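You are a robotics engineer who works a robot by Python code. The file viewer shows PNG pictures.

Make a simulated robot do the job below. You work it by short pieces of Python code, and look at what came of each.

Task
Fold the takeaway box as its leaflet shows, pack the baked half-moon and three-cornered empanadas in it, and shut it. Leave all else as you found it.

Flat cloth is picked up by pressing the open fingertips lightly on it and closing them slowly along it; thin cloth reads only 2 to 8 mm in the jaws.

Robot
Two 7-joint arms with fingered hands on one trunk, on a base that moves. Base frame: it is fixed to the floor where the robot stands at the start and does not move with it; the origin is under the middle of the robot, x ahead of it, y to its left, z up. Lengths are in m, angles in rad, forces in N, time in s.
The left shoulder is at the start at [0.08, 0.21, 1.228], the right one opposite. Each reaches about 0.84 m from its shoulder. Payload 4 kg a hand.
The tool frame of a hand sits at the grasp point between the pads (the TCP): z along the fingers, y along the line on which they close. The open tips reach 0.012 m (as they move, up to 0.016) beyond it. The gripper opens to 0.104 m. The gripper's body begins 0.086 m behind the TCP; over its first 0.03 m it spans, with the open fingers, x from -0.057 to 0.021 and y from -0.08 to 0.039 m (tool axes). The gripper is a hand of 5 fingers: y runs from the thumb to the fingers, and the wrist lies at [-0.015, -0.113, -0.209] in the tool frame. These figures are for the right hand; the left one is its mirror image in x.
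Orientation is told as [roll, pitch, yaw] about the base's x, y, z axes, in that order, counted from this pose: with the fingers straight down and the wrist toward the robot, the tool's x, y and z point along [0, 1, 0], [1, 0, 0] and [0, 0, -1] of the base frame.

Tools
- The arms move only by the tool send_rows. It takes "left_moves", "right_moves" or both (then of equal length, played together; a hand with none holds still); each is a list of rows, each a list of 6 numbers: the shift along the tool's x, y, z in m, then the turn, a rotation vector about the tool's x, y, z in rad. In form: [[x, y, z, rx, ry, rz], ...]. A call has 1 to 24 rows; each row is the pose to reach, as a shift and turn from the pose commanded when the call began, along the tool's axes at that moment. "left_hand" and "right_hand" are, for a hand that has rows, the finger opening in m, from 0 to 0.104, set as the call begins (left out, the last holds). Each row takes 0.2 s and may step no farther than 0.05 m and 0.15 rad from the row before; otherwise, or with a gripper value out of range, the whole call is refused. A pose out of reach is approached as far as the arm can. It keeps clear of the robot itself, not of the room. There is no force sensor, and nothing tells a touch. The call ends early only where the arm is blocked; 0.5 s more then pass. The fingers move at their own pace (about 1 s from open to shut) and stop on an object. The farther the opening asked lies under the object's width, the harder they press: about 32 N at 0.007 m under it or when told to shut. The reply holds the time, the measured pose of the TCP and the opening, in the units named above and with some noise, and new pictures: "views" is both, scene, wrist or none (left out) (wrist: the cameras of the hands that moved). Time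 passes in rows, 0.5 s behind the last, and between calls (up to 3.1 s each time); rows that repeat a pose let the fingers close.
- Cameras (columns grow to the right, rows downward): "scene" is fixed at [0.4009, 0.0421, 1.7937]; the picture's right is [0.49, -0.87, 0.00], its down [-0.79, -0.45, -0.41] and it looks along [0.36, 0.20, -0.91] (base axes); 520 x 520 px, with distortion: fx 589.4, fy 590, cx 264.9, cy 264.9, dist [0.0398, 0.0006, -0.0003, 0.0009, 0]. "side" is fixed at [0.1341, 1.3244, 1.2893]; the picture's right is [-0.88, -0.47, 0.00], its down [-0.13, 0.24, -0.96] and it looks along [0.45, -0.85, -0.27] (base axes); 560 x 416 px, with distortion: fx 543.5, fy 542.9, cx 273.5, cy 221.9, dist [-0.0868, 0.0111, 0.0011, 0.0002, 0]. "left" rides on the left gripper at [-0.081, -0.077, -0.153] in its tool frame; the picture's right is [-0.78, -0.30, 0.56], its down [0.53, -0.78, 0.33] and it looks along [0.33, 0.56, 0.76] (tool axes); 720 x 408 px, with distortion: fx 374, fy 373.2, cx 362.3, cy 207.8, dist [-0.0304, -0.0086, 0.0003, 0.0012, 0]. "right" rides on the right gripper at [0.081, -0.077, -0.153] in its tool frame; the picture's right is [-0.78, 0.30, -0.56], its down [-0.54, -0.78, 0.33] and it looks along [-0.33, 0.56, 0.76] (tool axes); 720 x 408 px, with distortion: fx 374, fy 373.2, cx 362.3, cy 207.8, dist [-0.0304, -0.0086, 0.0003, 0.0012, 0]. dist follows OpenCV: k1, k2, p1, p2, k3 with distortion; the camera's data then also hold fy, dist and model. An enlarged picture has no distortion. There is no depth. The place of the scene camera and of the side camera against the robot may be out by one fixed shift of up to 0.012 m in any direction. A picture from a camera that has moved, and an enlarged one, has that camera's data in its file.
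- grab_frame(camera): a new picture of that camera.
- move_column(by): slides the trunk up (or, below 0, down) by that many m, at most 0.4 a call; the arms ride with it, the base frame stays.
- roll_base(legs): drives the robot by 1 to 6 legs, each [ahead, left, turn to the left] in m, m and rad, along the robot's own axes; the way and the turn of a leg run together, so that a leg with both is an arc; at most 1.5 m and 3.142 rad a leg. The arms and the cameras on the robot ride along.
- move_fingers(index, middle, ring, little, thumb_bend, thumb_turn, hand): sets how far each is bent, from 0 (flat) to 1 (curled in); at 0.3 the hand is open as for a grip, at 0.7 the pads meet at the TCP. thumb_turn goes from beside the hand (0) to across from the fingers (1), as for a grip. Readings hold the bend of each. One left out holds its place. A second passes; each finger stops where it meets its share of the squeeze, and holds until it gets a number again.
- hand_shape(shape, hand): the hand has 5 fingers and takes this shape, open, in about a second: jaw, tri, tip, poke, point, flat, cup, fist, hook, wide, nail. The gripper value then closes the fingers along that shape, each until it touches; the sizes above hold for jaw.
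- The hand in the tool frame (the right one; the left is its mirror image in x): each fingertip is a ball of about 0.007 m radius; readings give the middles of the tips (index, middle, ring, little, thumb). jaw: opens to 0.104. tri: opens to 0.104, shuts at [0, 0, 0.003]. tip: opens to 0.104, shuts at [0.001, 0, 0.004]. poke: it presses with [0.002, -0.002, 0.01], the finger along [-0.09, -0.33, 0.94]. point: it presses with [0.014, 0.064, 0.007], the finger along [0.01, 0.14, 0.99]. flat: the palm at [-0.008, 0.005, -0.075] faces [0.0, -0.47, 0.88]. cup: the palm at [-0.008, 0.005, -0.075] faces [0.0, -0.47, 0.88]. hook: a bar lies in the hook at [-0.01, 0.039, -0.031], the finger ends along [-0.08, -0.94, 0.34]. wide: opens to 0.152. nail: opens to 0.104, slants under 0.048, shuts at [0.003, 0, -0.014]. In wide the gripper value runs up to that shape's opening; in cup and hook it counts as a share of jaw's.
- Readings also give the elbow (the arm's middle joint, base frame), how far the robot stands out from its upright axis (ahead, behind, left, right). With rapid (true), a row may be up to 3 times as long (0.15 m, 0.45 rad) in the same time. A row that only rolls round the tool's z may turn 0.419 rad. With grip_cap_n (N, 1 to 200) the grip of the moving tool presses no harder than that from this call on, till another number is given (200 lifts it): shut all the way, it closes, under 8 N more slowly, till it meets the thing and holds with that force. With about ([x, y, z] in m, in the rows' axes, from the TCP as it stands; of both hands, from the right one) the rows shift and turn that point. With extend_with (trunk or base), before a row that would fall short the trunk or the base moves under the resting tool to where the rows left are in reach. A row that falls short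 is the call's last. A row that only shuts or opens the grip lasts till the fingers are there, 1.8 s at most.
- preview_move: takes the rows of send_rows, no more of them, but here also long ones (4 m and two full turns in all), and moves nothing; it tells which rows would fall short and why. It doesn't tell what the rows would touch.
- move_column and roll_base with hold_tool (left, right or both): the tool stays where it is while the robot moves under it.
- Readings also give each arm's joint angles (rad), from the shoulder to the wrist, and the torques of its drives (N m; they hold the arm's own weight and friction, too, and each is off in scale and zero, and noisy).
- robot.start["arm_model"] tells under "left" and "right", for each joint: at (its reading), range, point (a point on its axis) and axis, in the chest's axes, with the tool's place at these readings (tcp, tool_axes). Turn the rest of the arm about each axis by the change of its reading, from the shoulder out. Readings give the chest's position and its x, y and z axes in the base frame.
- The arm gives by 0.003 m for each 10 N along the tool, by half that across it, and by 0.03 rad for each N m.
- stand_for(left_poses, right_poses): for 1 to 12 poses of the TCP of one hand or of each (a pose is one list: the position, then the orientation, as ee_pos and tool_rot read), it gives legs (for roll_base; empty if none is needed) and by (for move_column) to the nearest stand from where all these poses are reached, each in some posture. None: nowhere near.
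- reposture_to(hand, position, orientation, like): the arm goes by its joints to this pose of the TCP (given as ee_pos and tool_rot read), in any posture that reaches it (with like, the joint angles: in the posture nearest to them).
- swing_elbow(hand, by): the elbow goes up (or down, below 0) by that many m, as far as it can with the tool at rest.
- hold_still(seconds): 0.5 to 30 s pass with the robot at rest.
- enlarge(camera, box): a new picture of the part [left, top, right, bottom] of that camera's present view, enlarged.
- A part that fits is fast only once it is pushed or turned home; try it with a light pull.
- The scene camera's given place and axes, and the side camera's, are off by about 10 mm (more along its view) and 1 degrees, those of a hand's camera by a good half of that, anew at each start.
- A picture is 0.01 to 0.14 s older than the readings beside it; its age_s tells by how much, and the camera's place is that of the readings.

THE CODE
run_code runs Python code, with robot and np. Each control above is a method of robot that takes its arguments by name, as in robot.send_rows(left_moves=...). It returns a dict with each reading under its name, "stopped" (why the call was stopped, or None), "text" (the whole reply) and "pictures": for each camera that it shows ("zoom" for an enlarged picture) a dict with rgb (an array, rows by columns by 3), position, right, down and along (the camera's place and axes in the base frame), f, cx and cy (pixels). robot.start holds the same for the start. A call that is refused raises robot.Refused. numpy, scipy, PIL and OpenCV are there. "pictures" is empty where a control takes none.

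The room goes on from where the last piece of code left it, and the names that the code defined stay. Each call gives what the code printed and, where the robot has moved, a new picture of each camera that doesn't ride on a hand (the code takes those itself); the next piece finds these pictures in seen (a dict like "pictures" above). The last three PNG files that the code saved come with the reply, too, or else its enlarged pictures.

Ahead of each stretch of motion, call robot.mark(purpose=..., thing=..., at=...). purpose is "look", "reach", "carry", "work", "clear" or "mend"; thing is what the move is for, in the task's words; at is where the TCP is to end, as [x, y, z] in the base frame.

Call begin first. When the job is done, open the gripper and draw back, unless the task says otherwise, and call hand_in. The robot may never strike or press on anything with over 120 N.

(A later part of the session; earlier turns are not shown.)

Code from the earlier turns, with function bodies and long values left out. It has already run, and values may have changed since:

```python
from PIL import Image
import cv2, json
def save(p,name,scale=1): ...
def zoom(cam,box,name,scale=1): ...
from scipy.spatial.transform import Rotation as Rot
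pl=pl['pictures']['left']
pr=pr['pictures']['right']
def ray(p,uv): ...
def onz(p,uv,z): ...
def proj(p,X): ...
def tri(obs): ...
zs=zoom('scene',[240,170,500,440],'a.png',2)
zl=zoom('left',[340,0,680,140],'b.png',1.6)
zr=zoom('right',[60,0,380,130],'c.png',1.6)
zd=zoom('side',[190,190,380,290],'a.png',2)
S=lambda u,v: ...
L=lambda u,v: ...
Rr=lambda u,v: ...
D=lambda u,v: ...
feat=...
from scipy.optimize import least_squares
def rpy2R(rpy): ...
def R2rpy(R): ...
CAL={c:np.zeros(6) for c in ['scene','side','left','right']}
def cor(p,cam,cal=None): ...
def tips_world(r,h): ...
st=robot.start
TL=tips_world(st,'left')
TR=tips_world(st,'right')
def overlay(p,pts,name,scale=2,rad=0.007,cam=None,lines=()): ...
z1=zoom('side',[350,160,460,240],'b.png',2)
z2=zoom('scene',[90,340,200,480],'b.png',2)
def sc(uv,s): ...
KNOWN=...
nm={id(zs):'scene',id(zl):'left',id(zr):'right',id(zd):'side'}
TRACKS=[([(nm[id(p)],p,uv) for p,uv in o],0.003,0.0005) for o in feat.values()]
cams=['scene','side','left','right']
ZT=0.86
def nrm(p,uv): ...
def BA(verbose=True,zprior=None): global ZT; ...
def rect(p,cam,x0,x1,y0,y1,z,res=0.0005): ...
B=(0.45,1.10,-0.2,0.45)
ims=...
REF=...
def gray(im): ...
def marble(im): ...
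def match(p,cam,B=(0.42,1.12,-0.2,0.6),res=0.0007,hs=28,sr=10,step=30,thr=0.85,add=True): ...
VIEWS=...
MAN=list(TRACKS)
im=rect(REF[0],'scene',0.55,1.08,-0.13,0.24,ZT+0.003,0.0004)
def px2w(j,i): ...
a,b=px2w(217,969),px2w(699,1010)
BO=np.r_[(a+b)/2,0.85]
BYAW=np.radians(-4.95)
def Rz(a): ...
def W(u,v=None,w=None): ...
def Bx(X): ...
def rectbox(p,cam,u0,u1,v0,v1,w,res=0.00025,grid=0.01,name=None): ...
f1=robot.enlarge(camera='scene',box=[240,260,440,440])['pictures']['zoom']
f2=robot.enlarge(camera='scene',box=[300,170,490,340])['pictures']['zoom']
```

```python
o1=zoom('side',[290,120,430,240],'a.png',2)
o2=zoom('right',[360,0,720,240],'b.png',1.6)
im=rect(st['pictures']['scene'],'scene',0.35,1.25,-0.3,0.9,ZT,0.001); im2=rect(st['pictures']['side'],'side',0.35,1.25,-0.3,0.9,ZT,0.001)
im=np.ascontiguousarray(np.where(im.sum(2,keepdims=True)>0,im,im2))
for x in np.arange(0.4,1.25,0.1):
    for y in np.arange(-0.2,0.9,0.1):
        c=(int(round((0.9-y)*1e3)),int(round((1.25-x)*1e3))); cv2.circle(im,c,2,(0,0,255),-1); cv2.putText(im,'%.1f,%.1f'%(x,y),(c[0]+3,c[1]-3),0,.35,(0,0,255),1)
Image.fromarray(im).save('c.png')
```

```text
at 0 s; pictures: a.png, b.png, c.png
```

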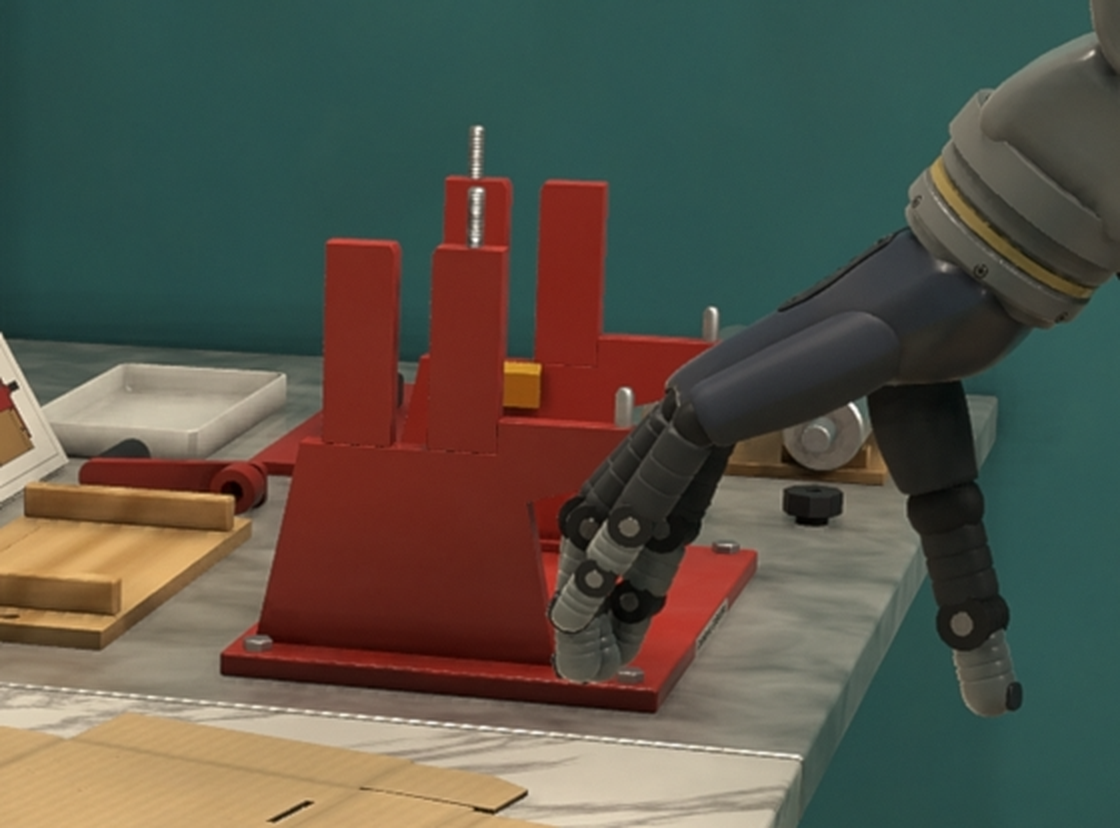

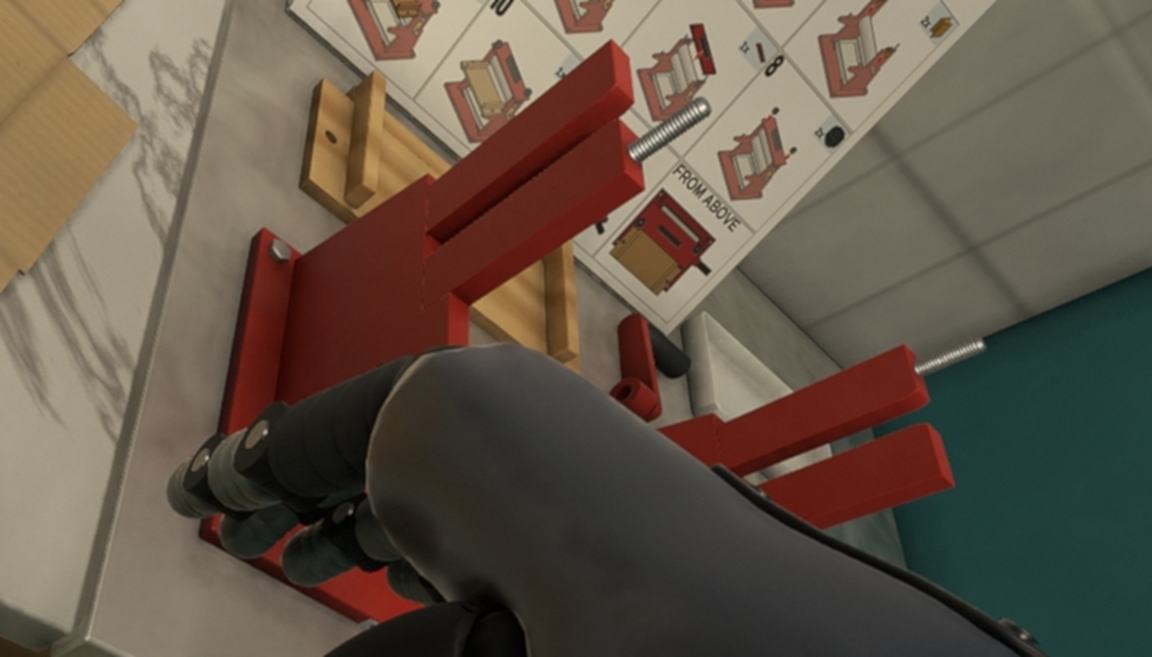

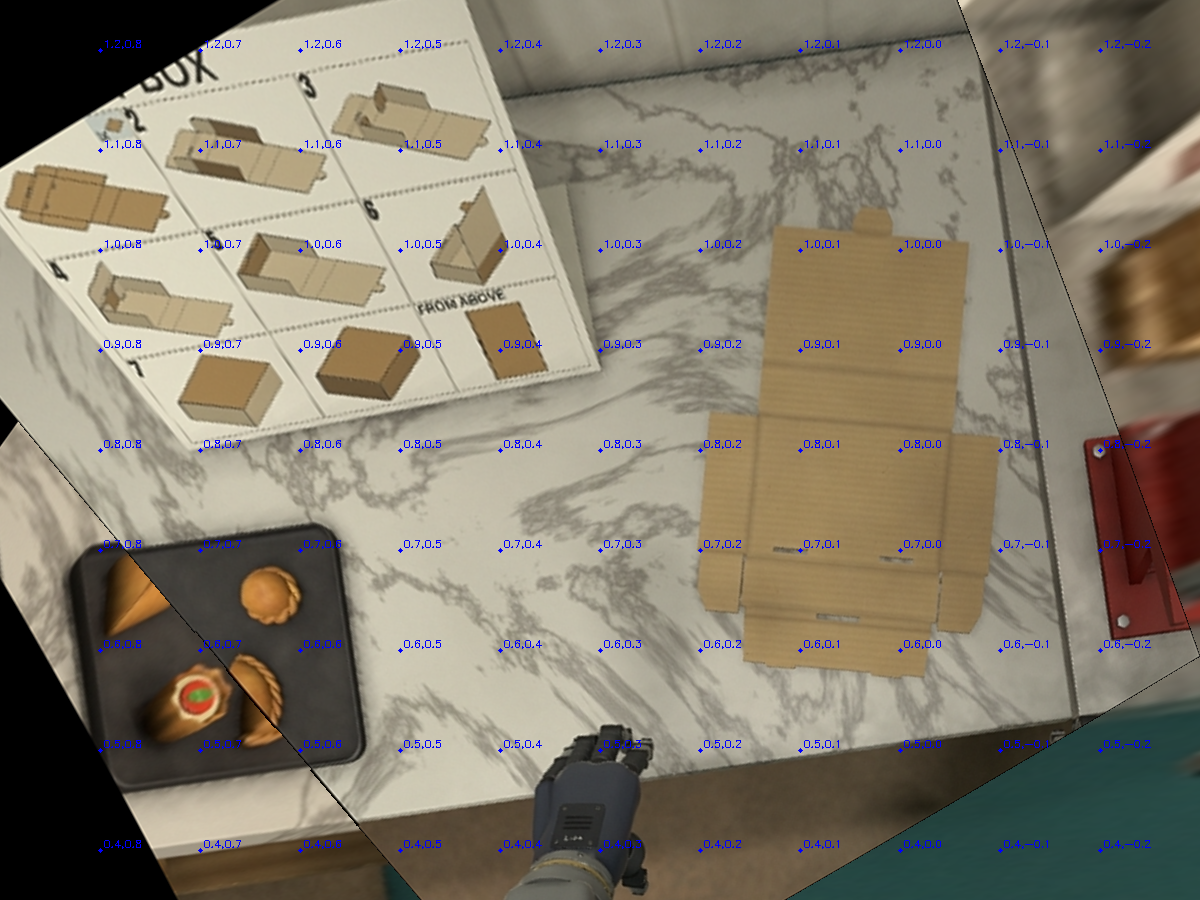

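```python
c1=cor(o1,'side'); c2=cor(o2,'right')
for n,a,b in [('stud1',(477,188),(706,104)),('stud2',(477,127),(982,345)),('post1',(362,240),(622,70)),('plate',(222,655),(266,232))]:
    print(n,tri([(c1,sc(a,2)),(c2,sc(b,1.6))]))
AM=st['arm_model']
def fk(h,q):
    m=AM[h]; T=np.eye(4); pts=[]
    for i in range(7):
        a=np.array(m['axis'][i]); a=a/np.linalg.norm(a); p=np.array(m['point'][i])
        pts.append(T[:3,:3]@p+T[:3,3])
        R=Rot.from_rotvec(a*(q[i]-m['at'][i])).as_matrix(); Ti=np.eye(4); Ti[:3,:3]=R; Ti[:3,3]=p-R@p; T=T@Ti
    return T[:3,:3]@np.array(m['tcp'])+T[:3,3], T[:3,:3]@np.array(m['tool_axes']).T, np.array(pts)
def ik(h,P,R,chest,q0=None,yaw=0.,w=0.002):
    m=AM[h]; q0=np.array(m['at'] if q0 is None else q0,float); lo,hi=np.array(m['range']).T
    Pc=Rz(-yaw)@(np.array(P)-chest); Rc=Rz(-yaw)@R
    def f(q):
        p,r,_=fk(h,q); return np.r_[p-Pc,0.2*Rot.from_matrix(r@Rc.T).as_rotvec(),w*(q-q0)]
    s=least_squares(f,np.clip(q0,lo+.031,hi-.031),bounds=(lo+.03,hi-.03))
    return s.x,np.linalg.norm(s.fun[:6]),fk(h,s.x)[2]@Rz(yaw).T+chest
print(fk('left',st['left_joint angles']))
for ch in ([0.17,0.15,1.228],[0.17,0.15,1.33],[0.12,0.15,1.28]):
  print(ch)
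  for h,P,rpy in [('left',[0.70,0.29,0.85],[0,0,-1.57]),('left',[0.70,0.29,0.85],[.3,0,-1.57]),('right',[0.70,0.08,0.86],[0,0,1.2]),('left',[0.56,0.15,0.86],[0,0,0]),('left',[0.96,0.15,0.86],[0,0,0]),('left',[0.96,0.15,0.86],[0,0.3,0]),('left',[0.55,0.65,0.87],[0,0,1.57]),('left',[0.67,0.77,0.87],[0,0,0.7])]:
    q,e,pts=ik(h,P,rpy2R(rpy),np.array(ch)); print(h,P,rpy,np.round(q,2),round(e,4),'elbow',pts[3].round(2))
```

```text
stud1 (array([ 0.7049, -0.2244,  1.0734]), [0.00015102193830677938, 0.00015102193830666757])
stud2 (array([ 0.7889, -0.4457,  1.0732]), [0.00010867732546646804, 0.0001086773254664445])
post1 (array([ 0.7551, -0.217 ,  1.0479]), [0.0003441909013083252, 0.00034419090130805935])
plate (array([ 0.8057, -0.1852,  0.8601]), [0.00028143939659341986, 0.00028143939659318296])
(array([ 0.4258,  0.2265, -0.2279]), array([[ 0.0007,  1.    ,  0.0028],
       [ 1.    , -0.0007, -0.0002],
       [-0.0002,  0.0028, -1.    ]]), array([[ 0.0773,  0.2097,  0.0703],
       [ 0.0774,  0.2097,  0.0003],
       [ 0.1115,  0.2141, -0.0829],
       [ 0.1725,  0.2219, -0.2846],
       [ 0.2056,  0.2267, -0.1925],
       [ 0.3118,  0.2416, -0.0189],
       [ 0.3541,  0.2416, -0.0747]]))
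[0.17, 0.15, 1.228]
left [0.7, 0.29, 0.85] [0, 0, -1.57] [ 0.1   0.7  -0.01  1.05  0.66 -1.77 -1.53] 0.0001 elbow [0.42 0.38 0.99]
left [0.7, 0.29, 0.85] [0.3, 0, -1.57] [ 0.14  0.49 -0.05  1.35  0.7  -1.6  -1.66] 0.0001 elbow [0.37 0.38 0.95]
right [0.7, 0.08, 0.86] [0, 0, 1.2] [-0.05  0.57 -0.03  1.29  0.59 -1.55 -1.04] 0.0001 elbow [ 0.39 -0.05  0.96]
left [0.56, 0.15, 0.86] [0, 0, 0] [-0.37  0.12 -0.44  1.88 -0.4  -1.53  0.74] 0.0 elbow [0.27 0.36 0.93]
left [0.96, 0.15, 0.86] [0, 0, 0] [-0.3   1.26 -0.19  0.06 -0.13 -0.61  0.51] 0.0398 elbow [0.52 0.28 1.12]
left [0.96, 0.15, 0.86] [0, 0.3, 0] [-0.28  1.3  -0.11  0.06 -0.03 -0.78  0.37] 0.0763 elbow [0.52 0.28 1.13]
left [0.55, 0.65, 0.87] [0, 0, 1.57] [ 0.38  0.31  0.21  1.69 -0.59 -1.59  0.84] 0.0 elbow [0.32 0.38 0.94]
left [0.67, 0.77, 0.87] [0, 0, 0.7] [ 0.72  0.75  0.19  1.04 -0.01 -1.15 -0.2 ] 0.0 elbow [0.39 0.48 1.  ]
[0.17, 0.15, 1.33]
left [0.7, 0.29, 0.85] [0, 0, -1.57] [ 0.08  0.66  0.04  0.76  0.62 -1.52 -1.74] 0.0001 elbow [0.42 0.37 1.08]
left [0.7, 0.29, 0.85] [0.3, 0, -1.57] [ 0.12  0.43 -0.03  1.09  0.7  -1.36 -1.87] 0.0001 elbow [0.35 0.37 1.05]
right [0.7, 0.08, 0.86] [0, 0, 1.2] [-0.06  0.5  -0.02  1.05  0.61 -1.29 -1.22] 0.0001 elbow [ 0.37 -0.05  1.06]
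left [0.56, 0.15, 0.86] [0, 0, 0] [-0.33 -0.   -0.45  1.63 -0.47 -1.18  0.85] 0.0001 elbow [0.23 0.37 1.03]
left [0.96, 0.15, 0.86] [0, 0, 0] [-0.3   1.1  -0.23  0.06 -0.21 -0.41  0.65] 0.0702 elbow [0.5  0.29 1.18]
left [0.96, 0.15, 0.86] [0, 0.3, 0] [-0.28  1.14 -0.13  0.06 -0.06 -0.58  0.43] 0.101 elbow [0.5  0.29 1.19]
left [0.55, 0.65, 0.87] [0, 0, 1.57] [ 0.37  0.2   0.21  1.46 -0.59 -1.31  1.03] 0.0001 elbow [0.29 0.37 1.03]
left [0.67, 0.77, 0.87] [0, 0, 0.7] [ 0.74  0.7   0.18  0.78  0.02 -0.84 -0.23] 0.0001 elbow [0.38 0.48 1.09]
[0.12, 0.15, 1.28]
left [0.7, 0.29, 0.85] [0, 0, -1.57] [ 0.06  0.88  0.09  0.57  0.57 -1.54 -1.72] 0.0001 elbow [0.42 0.37 1.07]
left [0.7, 0.29, 0.85] [0.3, 0, -1.57] [ 0.1   0.62 -0.01  0.98  0.68 -1.42 -1.81] 0.0001 elbow [0.35 0.38 1.02]
right [0.7, 0.08, 0.86] [0, 0, 1.2] [-0.07  0.7   0.03  0.91  0.58 -1.35 -1.2 ] 0.0001 elbow [ 0.37 -0.05  1.04]
left [0.56, 0.15, 0.86] [0, 0, 0] [-0.34  0.17 -0.37  1.64 -0.36 -1.31  0.73] 0.0 elbow [0.23 0.36 0.98]
left [0.96, 0.15, 0.86] [0, 0, 0] [-0.28  1.17 -0.21  0.06 -0.18 -0.42  0.58] 0.0916 elbow [0.46 0.29 1.15]
left [0.96, 0.15, 0.86] [0, 0.3, 0] [-0.26  1.22 -0.12  0.06 -0.05 -0.59  0.4 ] 0.1231 elbow [0.46 0.29 1.16]
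left [0.55, 0.65, 0.87] [0, 0, 1.57] [ 0.37  0.38  0.15  1.41 -0.61 -1.45  1.02] 0.0 elbow [0.29 0.39 0.99]
left [0.67, 0.77, 0.87] [0, 0, 0.7] [ 0.7   0.85  0.12  0.69 -0.03 -0.9  -0.1 ] 0.0001 elbow [0.36 0.5  1.07]
at 0 s; pictures: none, as the robot has not moved
```

```python
for i in range(3):
    p=robot.grab_frame(camera='left')['pictures']['left']; print(p['position'],p['along'])
robot.mark(purpose='reach',thing='takeaway box',at=[0.556,0.02,1.01])
r=robot.roll_base(legs=[[0.12,0.155,0.0]]); print(r['text'])
r=robot.hand_shape(shape='nail',hand='left'); print(r['text'])
LAST=r
```

```text
[0.3534 0.1451 1.1501] [ 0.5556  0.3346 -0.7612]
[0.3534 0.1451 1.1501] [ 0.5556  0.3346 -0.7612]
[0.3534 0.1451 1.1501] [ 0.5556  0.3346 -0.7612]
clock: 2.0
left_ee_pos: [0.5473, 0.385, 0.9971]
left_tool_rot: [-0.002, 0.004, -0.003]
left_width: 0.1039
left_shape: jaw
left_bend: [0.3, 0.3, 0.3, 0.3, 0.3, 0.97]
left_fingertips: [[-0.0065, 0.0579, 0.0028], [0.0109, 0.0586, 0.0043], [0.0276, 0.0603, -0.0001], [0.0425, 0.0567, -0.0188], [-0.0005, -0.0597, 0.0024]]
left_joint angles: [0.131, 0.391, 0.007, 2.196, 0.086, -1.944, -0.079]
left_joint torques: [-0.19, 6.75, 0.03, 3.99, 0.23, 0.86, -0.01]
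left_elbow: [0.2914, 0.3822, 0.941]
right_ee_pos: [0.5527, 0.0226, 1.0091]
right_tool_rot: [-0.002, 0.002, -0.002]
right_width: 0.1038
right_shape: jaw
right_bend: [0.3, 0.3, 0.3, 0.3, 0.3, 0.97]
right_fingertips: [[0.0051, 0.0581, 0.0033], [-0.0108, 0.0588, 0.0044], [-0.0282, 0.0586, -0.0004], [-0.0434, 0.0568, -0.019], [-0.0003, -0.0586, 0.0027]]
right_joint angles: [-0.133, 0.463, -0.136, 2.159, -0.112, -1.988, 0.194]
right_joint torques: [0.18, 8.15, 0.16, 3.31, -0.23, 0.71, -0.03]
right_elbow: [0.3119, -0.0408, 0.9521]
trunk travel left (down, up): [-0.603, 0.237]
robot x, y, heading: [0.1169, 0.1541, -0.001]
stands out: [0.513, 0.27, 0.291, 0.281]
chest position: [0.1201, 0.1574, 1.227]
chest axes: [[1.0, -0.0015, -0.0029], [0.0015, 1.0, -0.0011], [0.0029, 0.0011, 1.0]]
clock: 2.9
left_ee_pos: [0.5455, 0.3834, 0.9983]
left_tool_rot: [0.0, 0.002, -0.003]
left_width: 0.0976
left_shape: nail
left_bend: [0.31, 0.92, 0.94, 0.93, 0.3, 0.97]
left_fingertips: [[-0.0008, 0.0582, 0.0022], [0.0092, -0.0032, -0.0453], [0.0247, -0.0066, -0.0532], [0.0366, -0.0089, -0.0569], [-0.0005, -0.0597, 0.0024]]
left_joint angles: [0.129, 0.389, 0.007, 2.197, 0.086, -1.944, -0.079]
left_joint torques: [-0.21, 7.01, -0.1, 3.61, 0.07, 0.99, -0.02]
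left_elbow: [0.2914, 0.3822, 0.941]
right_ee_pos: [0.5514, 0.0227, 1.0094]
right_tool_rot: [-0.001, 0.001, -0.002]
right_width: 0.1038
right_shape: jaw
right_bend: [0.3, 0.3, 0.3, 0.3, 0.3, 0.97]
right_fingertips: [[0.0051, 0.0581, 0.0033], [-0.0108, 0.0588, 0.0044], [-0.0282, 0.0586, -0.0004], [-0.0434, 0.0568, -0.019], [-0.0003, -0.0586, 0.0027]]
right_joint angles: [-0.131, 0.461, -0.136, 2.159, -0.113, -1.99, 0.194]
right_joint torques: [0.14, 8.23, 0.38, 3.07, -0.12, 0.86, -0.01]
right_elbow: [0.3119, -0.0408, 0.9521]
trunk travel left (down, up): [-0.603, 0.237]
robot x, y, heading: [0.1169, 0.1541, -0.001]
stands out: [0.511, 0.27, 0.29, 0.282]
chest position: [0.1183, 0.1567, 1.2275]
chest axes: [[1.0, -0.0016, -0.002], [0.0016, 1.0, -0.0002], [0.002, 0.0002, 1.0]]
at 3 s; pictures: scene, side
```

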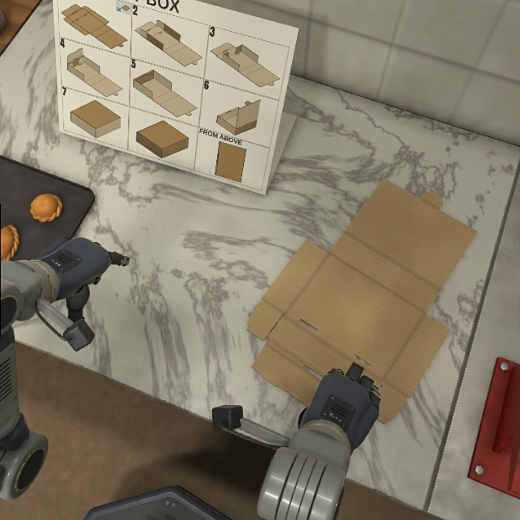

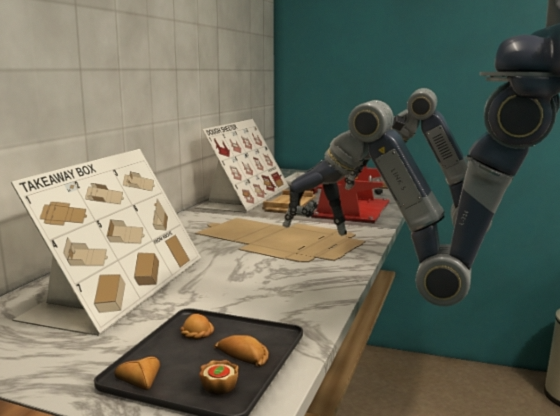

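```python
def Z(cam,box): return robot.enlarge(camera=cam,box=box)['pictures']['zoom']
def G(cam): return robot.grab_frame(camera=cam)['pictures'][cam]
gl=G('left'); gr=G('right')
for c,bs in (('left',[[240,0,480,136],[440,0,720,160],[340,130,640,300]]),('right',[[0,0,280,160],[200,0,480,160],[100,130,400,300],[0,250,280,408]])):
    for b in bs: match(Z(c,b),c)
BA()
TL=tips_world(LAST,'left'); TR=tips_world(LAST,'right')
overlay(gl,list(TL),'l.png',1.5,cam='left'); overlay(gr,list(TR),'r.png',1.5,cam='right')
Image.fromarray(np.vstack([np.array(Image.open('l.png')),np.array(Image.open('r.png'))])).save('c.png')
z1=Z('side',[275,160,375,235]); overlay(z1,list(TL)+list(TR),'a.png',cam='side')
z2=Z('scene',[40,220,160,360]); overlay(z2,list(TL),'b.png',cam='scene')
Image.open('c.png').save('c.png')
```

```text
left no match
left 4 shift mm [-2.9877 -0.1041  0.    ] [0.1741 0.097  0.    ]
left 19 shift mm [-2.3943 -0.283   0.    ] [0.1847 0.1838 0.    ]
right 7 shift mm [-2.3378 -0.0281  0.    ] [0.0661 0.0347 0.    ]
right 7 shift mm [-3.6367  0.0196  0.    ] [0.0777 0.0944 0.    ]
right no match
right 2 shift mm [-1.7417  0.5081  0.    ] [0.2902 0.0702 0.    ]
scene [ 0.0096  0.0085 -0.0166 -0.0119  0.0071 -0.0053]
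side [0.0007 0.0006 0.0107 0.0042 0.0012 0.0046]
left [ 0.0005  0.0019  0.0099  0.0046 -0.0006  0.008 ]
right [-0.0011  0.0024 -0.0087 -0.0159  0.006   0.0075]
ZT 0.8491034856384171 +- 0.0005183657315686924 rms 0.3785561820603183 known [1.5 2.3 2.1 0.7 0.7 1.6 1.1 0.5 0.3 0.5 0.6 1.2 0.6 3.3]
at 20 s; pictures: a.png, b.png, c.png
```

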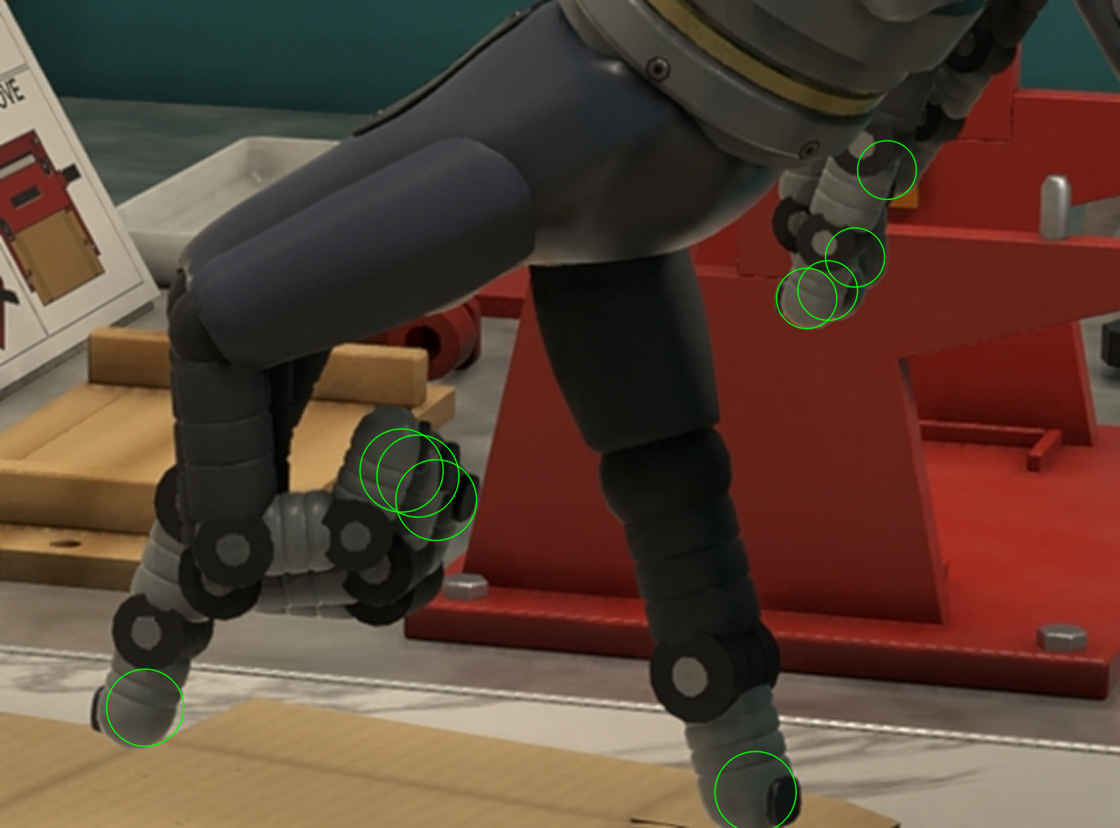

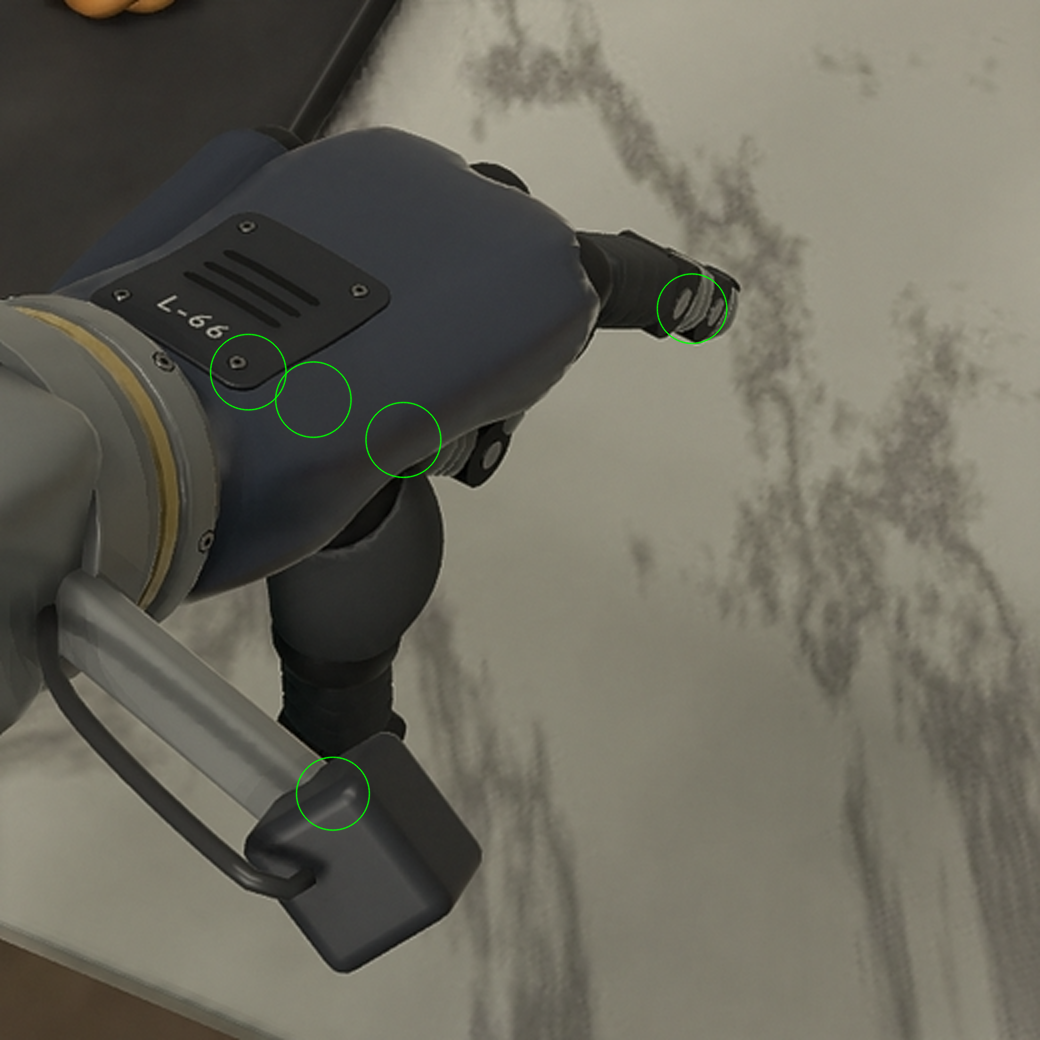

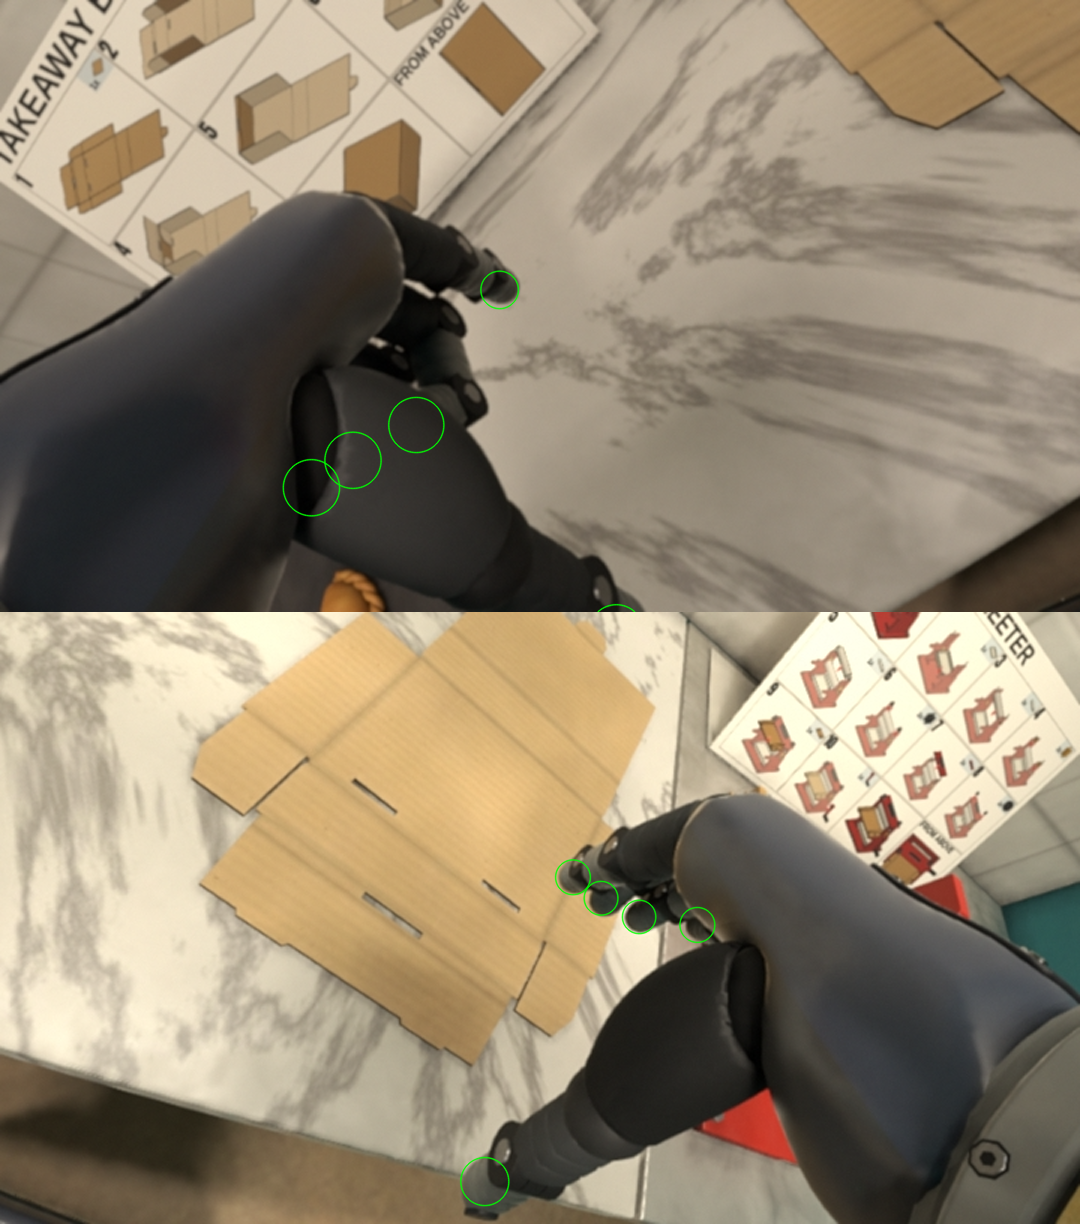

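```python
EP0={id(p) for c,p in VIEWS if c in('left','right')}|{id(pl),id(pr)}
KNOWN=[k+(0,) if len(k)==5 else k for k in KNOWN]
KNOWN+=[('side',z1,sc((145,708),2),TL[0],.0008,1),('side',z1,sc((747,793),2),TL[4],.0015,1),('side',z1,sc((807,297),2),TR[0],.001,1),('scene',z2,sc((703,307),2),TL[0],.0015,1)]
EPS=np.zeros(3)
def BA(verbose=True,zprior=None):
    global ZT,EPS
    pics={}
    def pid(c,p):
        k=id(p)
        if k not in pics:
            Rc=np.stack([p['right'],p['down'],p['along']],1);U,_,Vt=np.linalg.svd(Rc)
            pics[k]=(len(pics),cams.index(c),np.array(p['position']),U@Vt,k in EP0)
        return pics[k][0]
    ob=[]
    for ti,(o,h,s) in enumerate(TRACKS):
        for c,p,uv in o: ob.append((ti,pid(c,p),*nrm(p,uv),h,s*(2 if any(cc=='side' for cc,_,_ in o) and h==0 else 1)))
    ob=np.array(ob); kn=np.array([(pid(c,p),*nrm(p,uv),*X,s,e) for c,p,uv,X,s,e in KNOWN])
    P=sorted(pics.values(),key=lambda t:t[0]); ci=np.array([t[1] for t in P]); P0=np.array([t[2] for t in P]); RR=np.array([t[3] for t in P]); e0=np.array([t[4] for t in P])
    ti=ob[:,0].astype(int); pi=ob[:,1].astype(int); n=len(TRACKS)
    sig=np.array([[.01,.01,.015,.012,.012,.012]]*2+[[.003,.003,.006,.007,.007,.007]]*2)
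    def f(x):
        c=x[:24].reshape(4,6); z=x[24]; Re=Rz(x[27]); te=np.r_[x[25:27],0]
        pos=P0+np.einsum('nij,nj->ni',RR,c[ci,:3]); Rn=RR@Rot.from_rotvec(c[ci,3:]).as_matrix()
        pos[e0]=pos[e0]@Re.T+te; Rn[e0]=Re@Rn[e0]
        v=np.einsum('nij,nj->ni',Rn[pi],ob[:,2:5]); o=pos[pi]
        X=o+v*((z+ob[:,5]-o[:,2])/v[:,2])[:,None]
        w=np.abs(v[:,2])
        m=np.stack([np.bincount(ti,X[:,k]*w*w,n)/np.bincount(ti,w*w,n) for k in range(3)],1)
        d=X-m[ti]; d=d-v*np.sum(d*v,1)[:,None]
        r1=(d/ob[:,6:7]).ravel()
        k=kn[:,0].astype(int); v=np.einsum('nij,nj->ni',Rn[k],kn[:,1:4]); XK=kn[:,4:7].copy(); o_=kn[:,8]==0; XK[o_]=XK[o_]@Re.T+te
        d=XK-pos[k]; d=d-v*np.sum(d*v,1)[:,None]
        r=[r1,(d/kn[:,7:8]).ravel(),(c/sig).ravel(),x[25:28]/0.004]
        if zprior: r.append([(z-zprior[0])/zprior[1]])
        return np.concatenate(r)
    x0=np.r_[np.concatenate([CAL[c] for c in cams]),ZT,EPS]
    s=least_squares(f,x0,loss='soft_l1',f_scale=2,x_scale=.01)
    for i,c in enumerate(cams): CAL[c]=s.x[6*i:6*i+6].copy()
    ZT=s.x[24]; EPS=s.x[25:28]
    cov=np.linalg.inv(s.jac.T@s.jac)
    if verbose:
        for c in cams: print(c,CAL[c])
        print('ZT',ZT,'+-',cov[24,24]**.5,'EPS',EPS,'rms',np.sqrt(np.mean(s.fun[:len(ob)*3]**2)),'known',np.round(np.linalg.norm(s.fun[len(ob)*3:len(ob)*3+3*len(kn)].reshape(-1,3),axis=1),1))
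BA()
def corners():
    c=cor(zs,'scene'); 
    return {k:onz(c,feat[k][0][1],ZT+0.003) for k in ['innerL','innerR','sideLback','sideRback','lidL','lidR']}
MODEL={'innerL':(-.1035,.0905),'innerR':(-.1035,-.0905),'sideLback':(.141,.145),'sideRback':(.141,-.145),'lidL':(.3317,.0975),'lidR':(.3317,-.0975)}
def fitpose(uv,XY):
    global BO,BYAW
    uv=np.array(uv)[:,:2]; XY=np.array(XY)[:,:2]; a=uv-uv.mean(0); b=XY-XY.mean(0)
    BYAW=np.arctan2(np.sum(a[:,0]*b[:,1]-a[:,1]*b[:,0]),np.sum(a*b)); R2=Rz(BYAW)[:2,:2]
    BO=np.r_[XY.mean(0)-R2@uv.mean(0),ZT]; print('box',BO,np.degrees(BYAW),'res mm',np.round(1e3*np.linalg.norm(uv@R2.T+BO[:2]-XY,axis=1),1))
cn=corners(); fitpose([MODEL[k] for k in cn],[cn[k] for k in cn])
```

```text
scene [ 0.0123  0.0072 -0.0133 -0.0125  0.0033 -0.0109]
side [ 0.0068  0.0014  0.014   0.0048 -0.004   0.0023]
left [ 0.001   0.001   0.0099 -0.0004 -0.0023  0.0042]
right [-0.0003  0.0033 -0.0068 -0.0089  0.0013  0.0056]
ZT 0.8496798608543882 +- 0.0006729265381005033 EPS [ 0.0017  0.     -0.0006] rms 0.3391919883554465 known [0.6 1.4 0.9 0.7 1.4 1.1 0.5 0.3 0.4 0.7 0.6 0.3 1.4 2.  0.7 0.7 1.7 1.4]
box [0.6867 0.057  0.8497] -5.175521618060536 res mm [1.2 0.6 0.5 0.5 1.2 0.7]
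at 20 s; pictures: none, as the robot has not moved
```

```python
from scipy.interpolate import PchipInterpolator
from scipy.spatial.transform import Slerp
def meas(h,r=None):
    r=r or LAST; return np.array(r[h+'_ee_pos']),rpy2R(r[h+'_tool_rot'])
CMD={h:meas(h) for h in('left','right')}
def rdist(A,B): return np.linalg.norm(Rot.from_matrix(A.T@B).as_rotvec())
def curve(keys,v=0.04,w=0.13):
    P=np.array([k[0] for k in keys],float); Rs=[k[1] for k in keys]
    d=[max(np.linalg.norm(P[i+1]-P[i])/v,rdist(Rs[i],Rs[i+1])/w,1e-4) for i in range(len(P)-1)]
    s=np.r_[0,np.cumsum(d)]; Q=np.array([Rot.from_matrix(r).as_quat() for r in Rs])
    for i in range(1,len(Q)):
        if Q[i]@Q[i-1]<0: Q[i]*=-1
    fp=PchipInterpolator(s,P); fq=PchipInterpolator(s,Q)
    return (lambda t:(fp(t*s[-1]),Rot.from_quat(fq(t*s[-1])).as_matrix())),s[-1]
def ease(t,a=0.2):
    k=1/(1-a)
    return k*t*t/(2*a) if t<a else (1-k*(1-t)**2/(2*a) if t>1-a else k*(t-a/2))
def path(h,keys,n=None,v=0.04,w=0.13,start=None,a=0.2):
    k0=start or CMD[h]; f,L=curve([k0]+list(keys),v,w)
    m=n or max(2,int(np.ceil(L/(1-a))))
    while True:
        out=[f(ease((i+1)/m,a) if a>0 else (i+1)/m) for i in range(m)]; al=[k0]+out
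        if all(np.linalg.norm(al[i+1][0]-al[i][0])<0.0495 and rdist(al[i][1],al[i+1][1])<0.148 for i in range(m)): return out
        m+=1
def rows(h,poses):
    P0,R0_=CMD[h]; return [[float(x) for x in np.r_[R0_.T@(P-P0),Rot.from_matrix(R0_.T@R).as_rotvec()]] for P,R in poses]
LOG=[]
def status(hs=('left','right')):
    for h in hs:
        P,R=meas(h); print(h,'box',np.round(Bx(P)*1e3,1),'dev mm',np.round((P-CMD[h][0])*1e3,1),'rot',np.round(Rot.from_matrix(R@CMD[h][1].T).as_rotvec(),3),'w',LAST[h+'_width'],'tips(box)',np.round(Bx(tips_world(LAST,h)[[0,4]])*1e3,1).tolist(),'tq',LAST[h+'_joint torques'])
def go(left=None,right=None,lw=None,rw=None,preview=False,quiet=False,**kw):
    global LAST
    pp={'left':left,'right':right}; pp={h:list(p) for h,p in pp.items() if p}
    n=max(len(p) for p in pp.values())
    for p in pp.values(): p+= [p[-1]]*(n-len(p))
    if preview:
        idx=sorted(set(np.round(np.linspace(0,n-1,min(n,24))).astype(int)))
        r=robot.preview_move(**{h+'_moves':rows(h,[p[i] for i in idx]) for h,p in pp.items()}); print(n,'rows:',r['text']); return r
    for i in range(0,n,24):
        a={h+'_moves':rows(h,p[i:i+24]) for h,p in pp.items()}
        if i==0:
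            if lw is not None: a['left_hand']=lw
            if rw is not None: a['right_hand']=rw
        r=robot.send_rows(**a,**kw); LAST=r; LOG.append(r)
        for h,p in pp.items(): CMD[h]=p[i:i+24][-1]
        if r['stopped']:
            print('STOPPED',r['stopped']); print(r['text']); status()
            for h in pp: CMD[h]=meas(h)
            return r
    if not quiet: status()
    return r
def RB(yaw=0,tilt=0,roll=0):
    # yaw against the box (deg); tilt>0 lays the wrist down toward the thumb side (fingers point ahead); roll about the closing line
    return Rz(BYAW+np.radians(yaw))@rpy2R([np.radians(roll),0,0]).dot(np.eye(3)) if tilt==0 else Rz(BYAW+np.radians(yaw))@rpy2R([np.radians(roll),-np.radians(tilt),0])
Ph=W(0.072,-0.05,0.003+0.011)
pr_=path('right',[(Ph+[-0.03,0,0.055],RB()),(Ph+[0,0,0.012],RB())],v=0.04)
pr_+=path('right',[(Ph+[0,0,-0.001],RB())],n=3,start=pr_[-1],a=0)
pl_=path('left',[(np.array([0.60,0.40,0.96]),rpy2R([0,0,-0.35]))],n=len(pr_))
go(pl_,pr_,preview=True)
robot.mark(purpose='reach',thing='takeaway box',at=[float(x) for x in Ph])
r=go(pl_,pr_,lw=0.04,rw=0.09); print(r['text'])
```

```text
11 rows: every row is in reach
left fingertips at the last pose, as now bent (base frame): [[0.655, 0.38, 0.958], [0.6, 0.409, 1.007], [0.602, 0.426, 1.016], [0.605, 0.436, 1.022], [0.544, 0.42, 0.958]]
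right fingertips at the last pose, as now bent (base frame): [[0.811, 0.002, 0.86], [0.811, -0.015, 0.859], [0.809, -0.032, 0.863], [0.806, -0.047, 0.882], [0.694, 0.006, 0.861]]
left box [-117.2  333.7  111.1] dev mm [ 0.1 -0.1  0.8] rot [-0.001  0.007  0.004] w 0.0416 tips(box) [[-91.1, 324.7, 124.9], [-144.4, 340.2, 126.1]] tq [-0.21, 7.88, 0.1, 4.98, 0.5, 0.92, -0.01]
right box [ 72.7 -49.1  13.9] dev mm [0.8 0.8 0.9] rot [-0.002 -0.009  0.003] w 0.091 tips(box) [[124.5, -42.9, 10.4], [20.0, -50.1, 10.4]] tq [-0.6, 10.18, -0.54, 4.23, 0.07, 0.45, 0.0]
clock: 24.2
left_ee_pos: [0.6001, 0.3999, 0.9608]
left_tool_rot: [-0.003, 0.006, -0.346]
left_width: 0.0416
left_shape: nail
left_bend: [0.65, 0.93, 0.95, 0.96, 0.43, 1.0]
left_fingertips: [[-0.0022, 0.0274, -0.0139], [0.0086, -0.0038, -0.0474], [0.0255, -0.0071, -0.0553], [0.0365, -0.0083, -0.0616], [-0.0007, -0.0281, -0.0148]]
left_joint angles: [0.236, 0.445, 0.054, 1.894, 0.351, -1.785, -0.464]
left_joint torques: [-0.21, 7.88, 0.1, 4.98, 0.5, 0.92, -0.01]
left_elbow: [0.3054, 0.3933, 0.9474]
right_ee_pos: [0.7547, 0.0015, 0.8636]
right_tool_rot: [-0.001, -0.009, -0.087]
right_width: 0.091
right_shape: jaw
right_bend: [0.35, 0.36, 0.35, 0.36, 0.35, 0.98]
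right_fingertips: [[0.006, 0.0517, 0.004], [-0.0109, 0.0515, 0.0045], [-0.0269, 0.0523, 0.0], [-0.0428, 0.0521, -0.0157], [-0.0008, -0.0528, 0.003]]
right_joint angles: [-0.066, 0.625, -0.075, 1.223, -0.101, -1.204, 0.232]
right_joint torques: [-0.6, 10.18, -0.54, 4.23, 0.07, 0.45, 0.0]
right_elbow: [0.3565, -0.0466, 0.9736]
left joints allow a turn about the tool's z of: [3.142, -3.84]
right joints allow a turn about the tool's z of: [1.571, -1.571]
trunk travel left (down, up): [-0.603, 0.237]
robot x, y, heading: [0.1168, 0.1541, -0.001]
stands out: [0.712, 0.27, 0.345, 0.278]
chest position: [0.1182, 0.1569, 1.2276]
chest axes: [[1.0, -0.0017, -0.0019], [0.0017, 1.0, -0.0004], [0.0019, 0.0004, 1.0]]
at 24 s; pictures: scene, side
```

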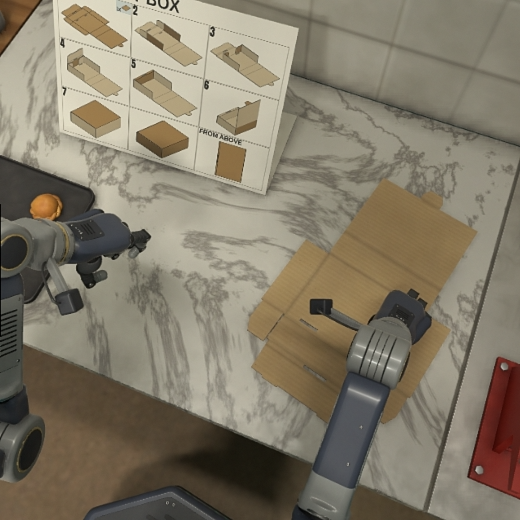

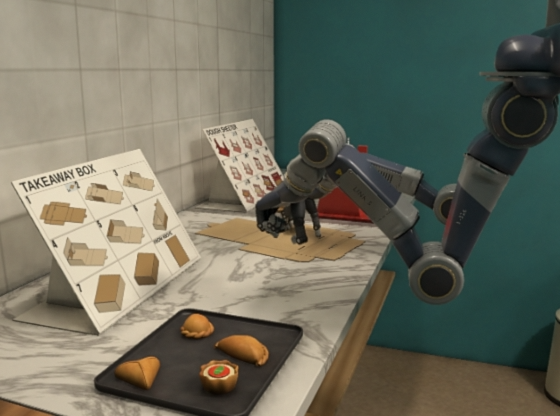

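```python
TL=tips_world(LAST,'left'); TR=tips_world(LAST,'right')
z1=Z('side',[245,195,335,262]); overlay(z1,[TL[0],TL[4],TR[0],TR[4]],'a.png',cam='side')
z2=Z('left',[330,170,650,408]); overlay(z2,[TL[0],TL[4]],'b.png',1.6,cam='left')
gr=G('right'); overlay(gr,list(TR),'c.png',1.5,cam='right')
print(robot.preview_move(left_moves=[[0,0,0,0,0,0]])['text'])
```

```text
every row is in reach
left fingertips at the last pose, as now bent (base frame): [[0.625, 0.389, 0.974], [0.599, 0.41, 1.007], [0.602, 0.426, 1.016], [0.605, 0.436, 1.022], [0.574, 0.408, 0.975]]
at 24 s; pictures: scene, side, a.png, b.png, c.png
```

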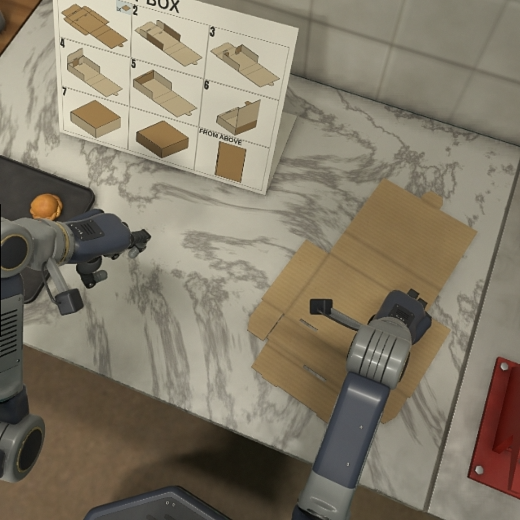

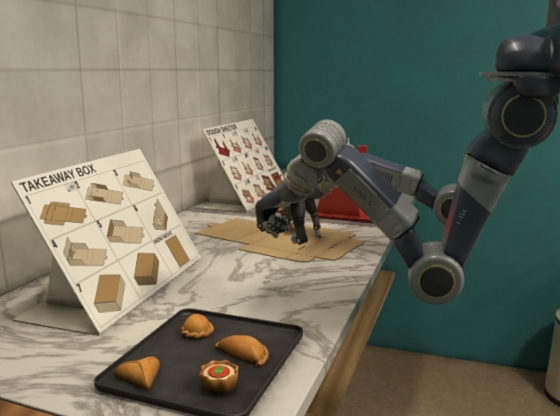

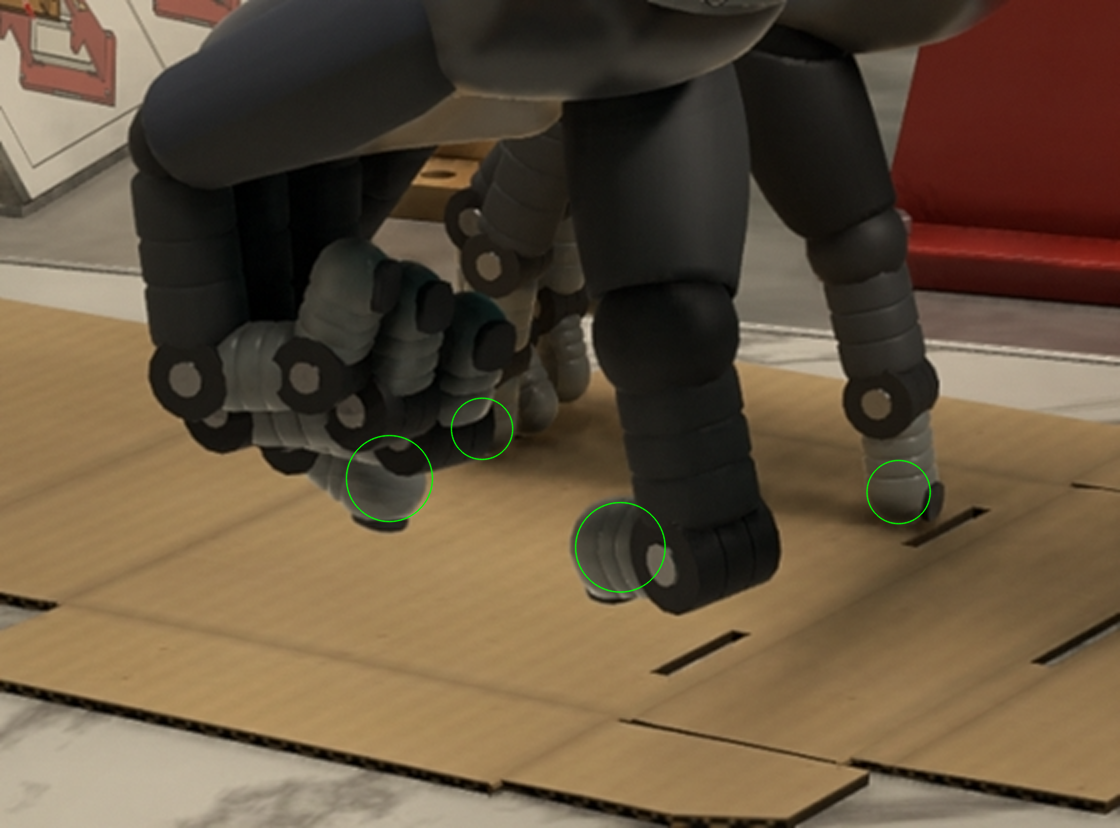

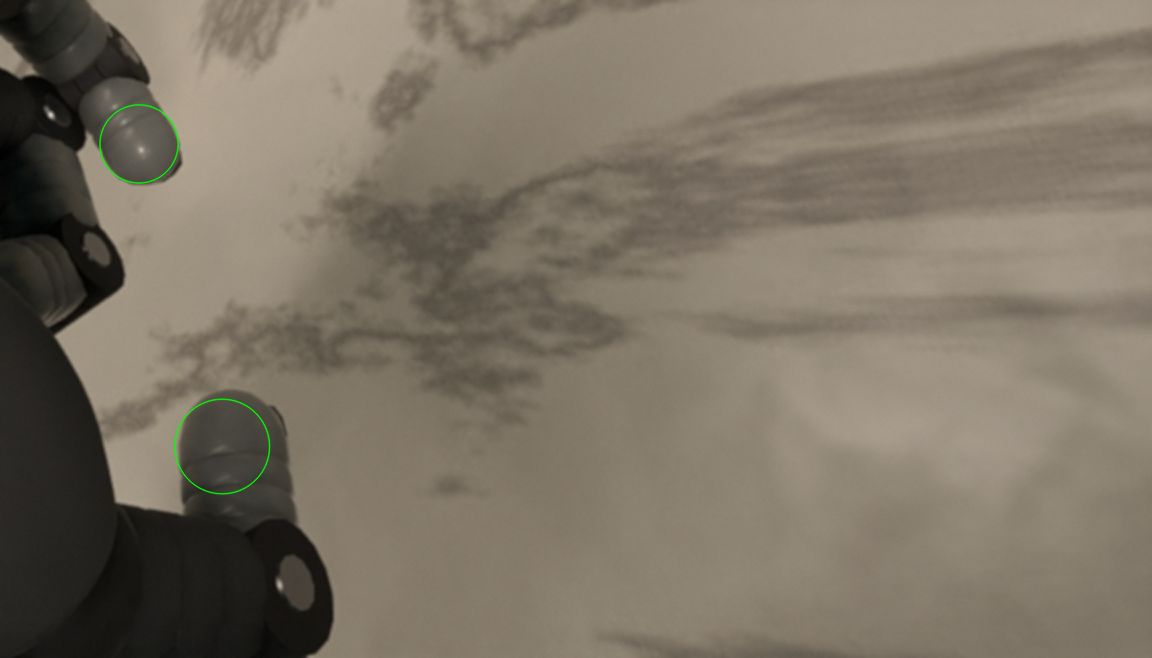

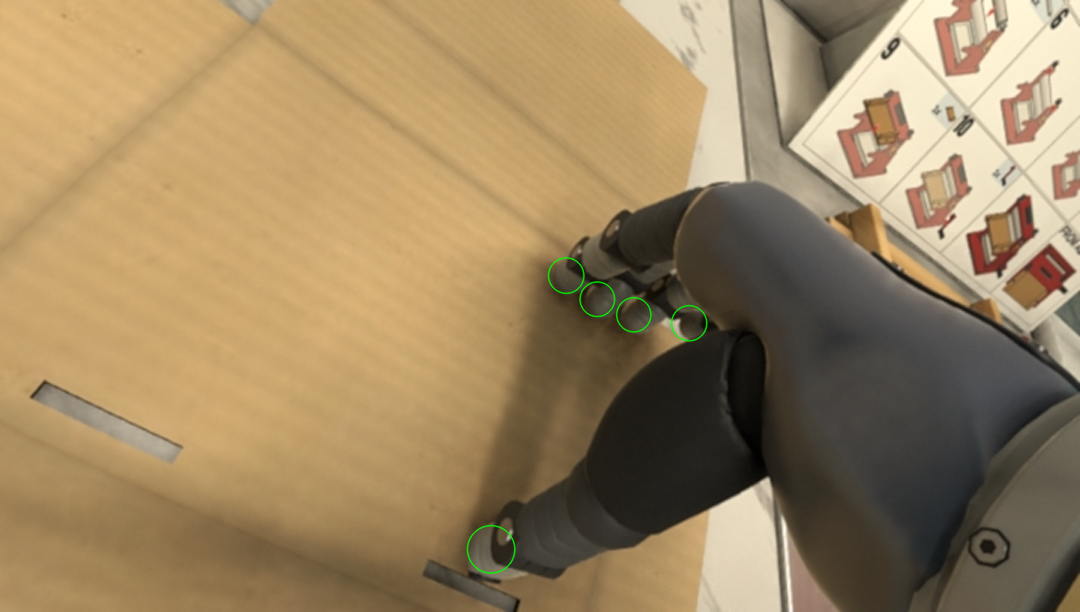

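```python
P,R=meas('left')
def tool(X): return np.round(R.T@(X-P)*1e3,1)
c1=cor(z1,'side'); c2=cor(z2,'left')
for n,a,b in [('thumb tip',(618,549),(232,440)),('IP barrel',(708,556),(240,572)),('index tip',(385,478),(140,145)),('index nail',(380,526),(176,168)),('thumb nail',(610,597),(280,420))]:
    X,e=tri([(c1,sc(a,2)),(c2,sc(b,1.6))]); print(n,tool(X),np.round(e,4))
z3=Z('side',[262,222,312,252]); save(z3,'a.png',2)
z4=Z('scene',[65,215,165,305]); save(z4,'b.png',2)
```

```text
thumb tip [ -1.7 -27.3 -13.8] [0.0005 0.0005]
IP barrel [ -0.4 -46.5 -18. ] [0.0011 0.0011]
index tip [ -1.9  27.6 -13.6] [0.0004 0.0004]
index nail [-1.4 26.8 -4.7] [0.0019 0.0019]
thumb nail [ -4.5 -23.9  -4. ] [0.0016 0.0016]
at 24 s; pictures: a.png, b.png
```

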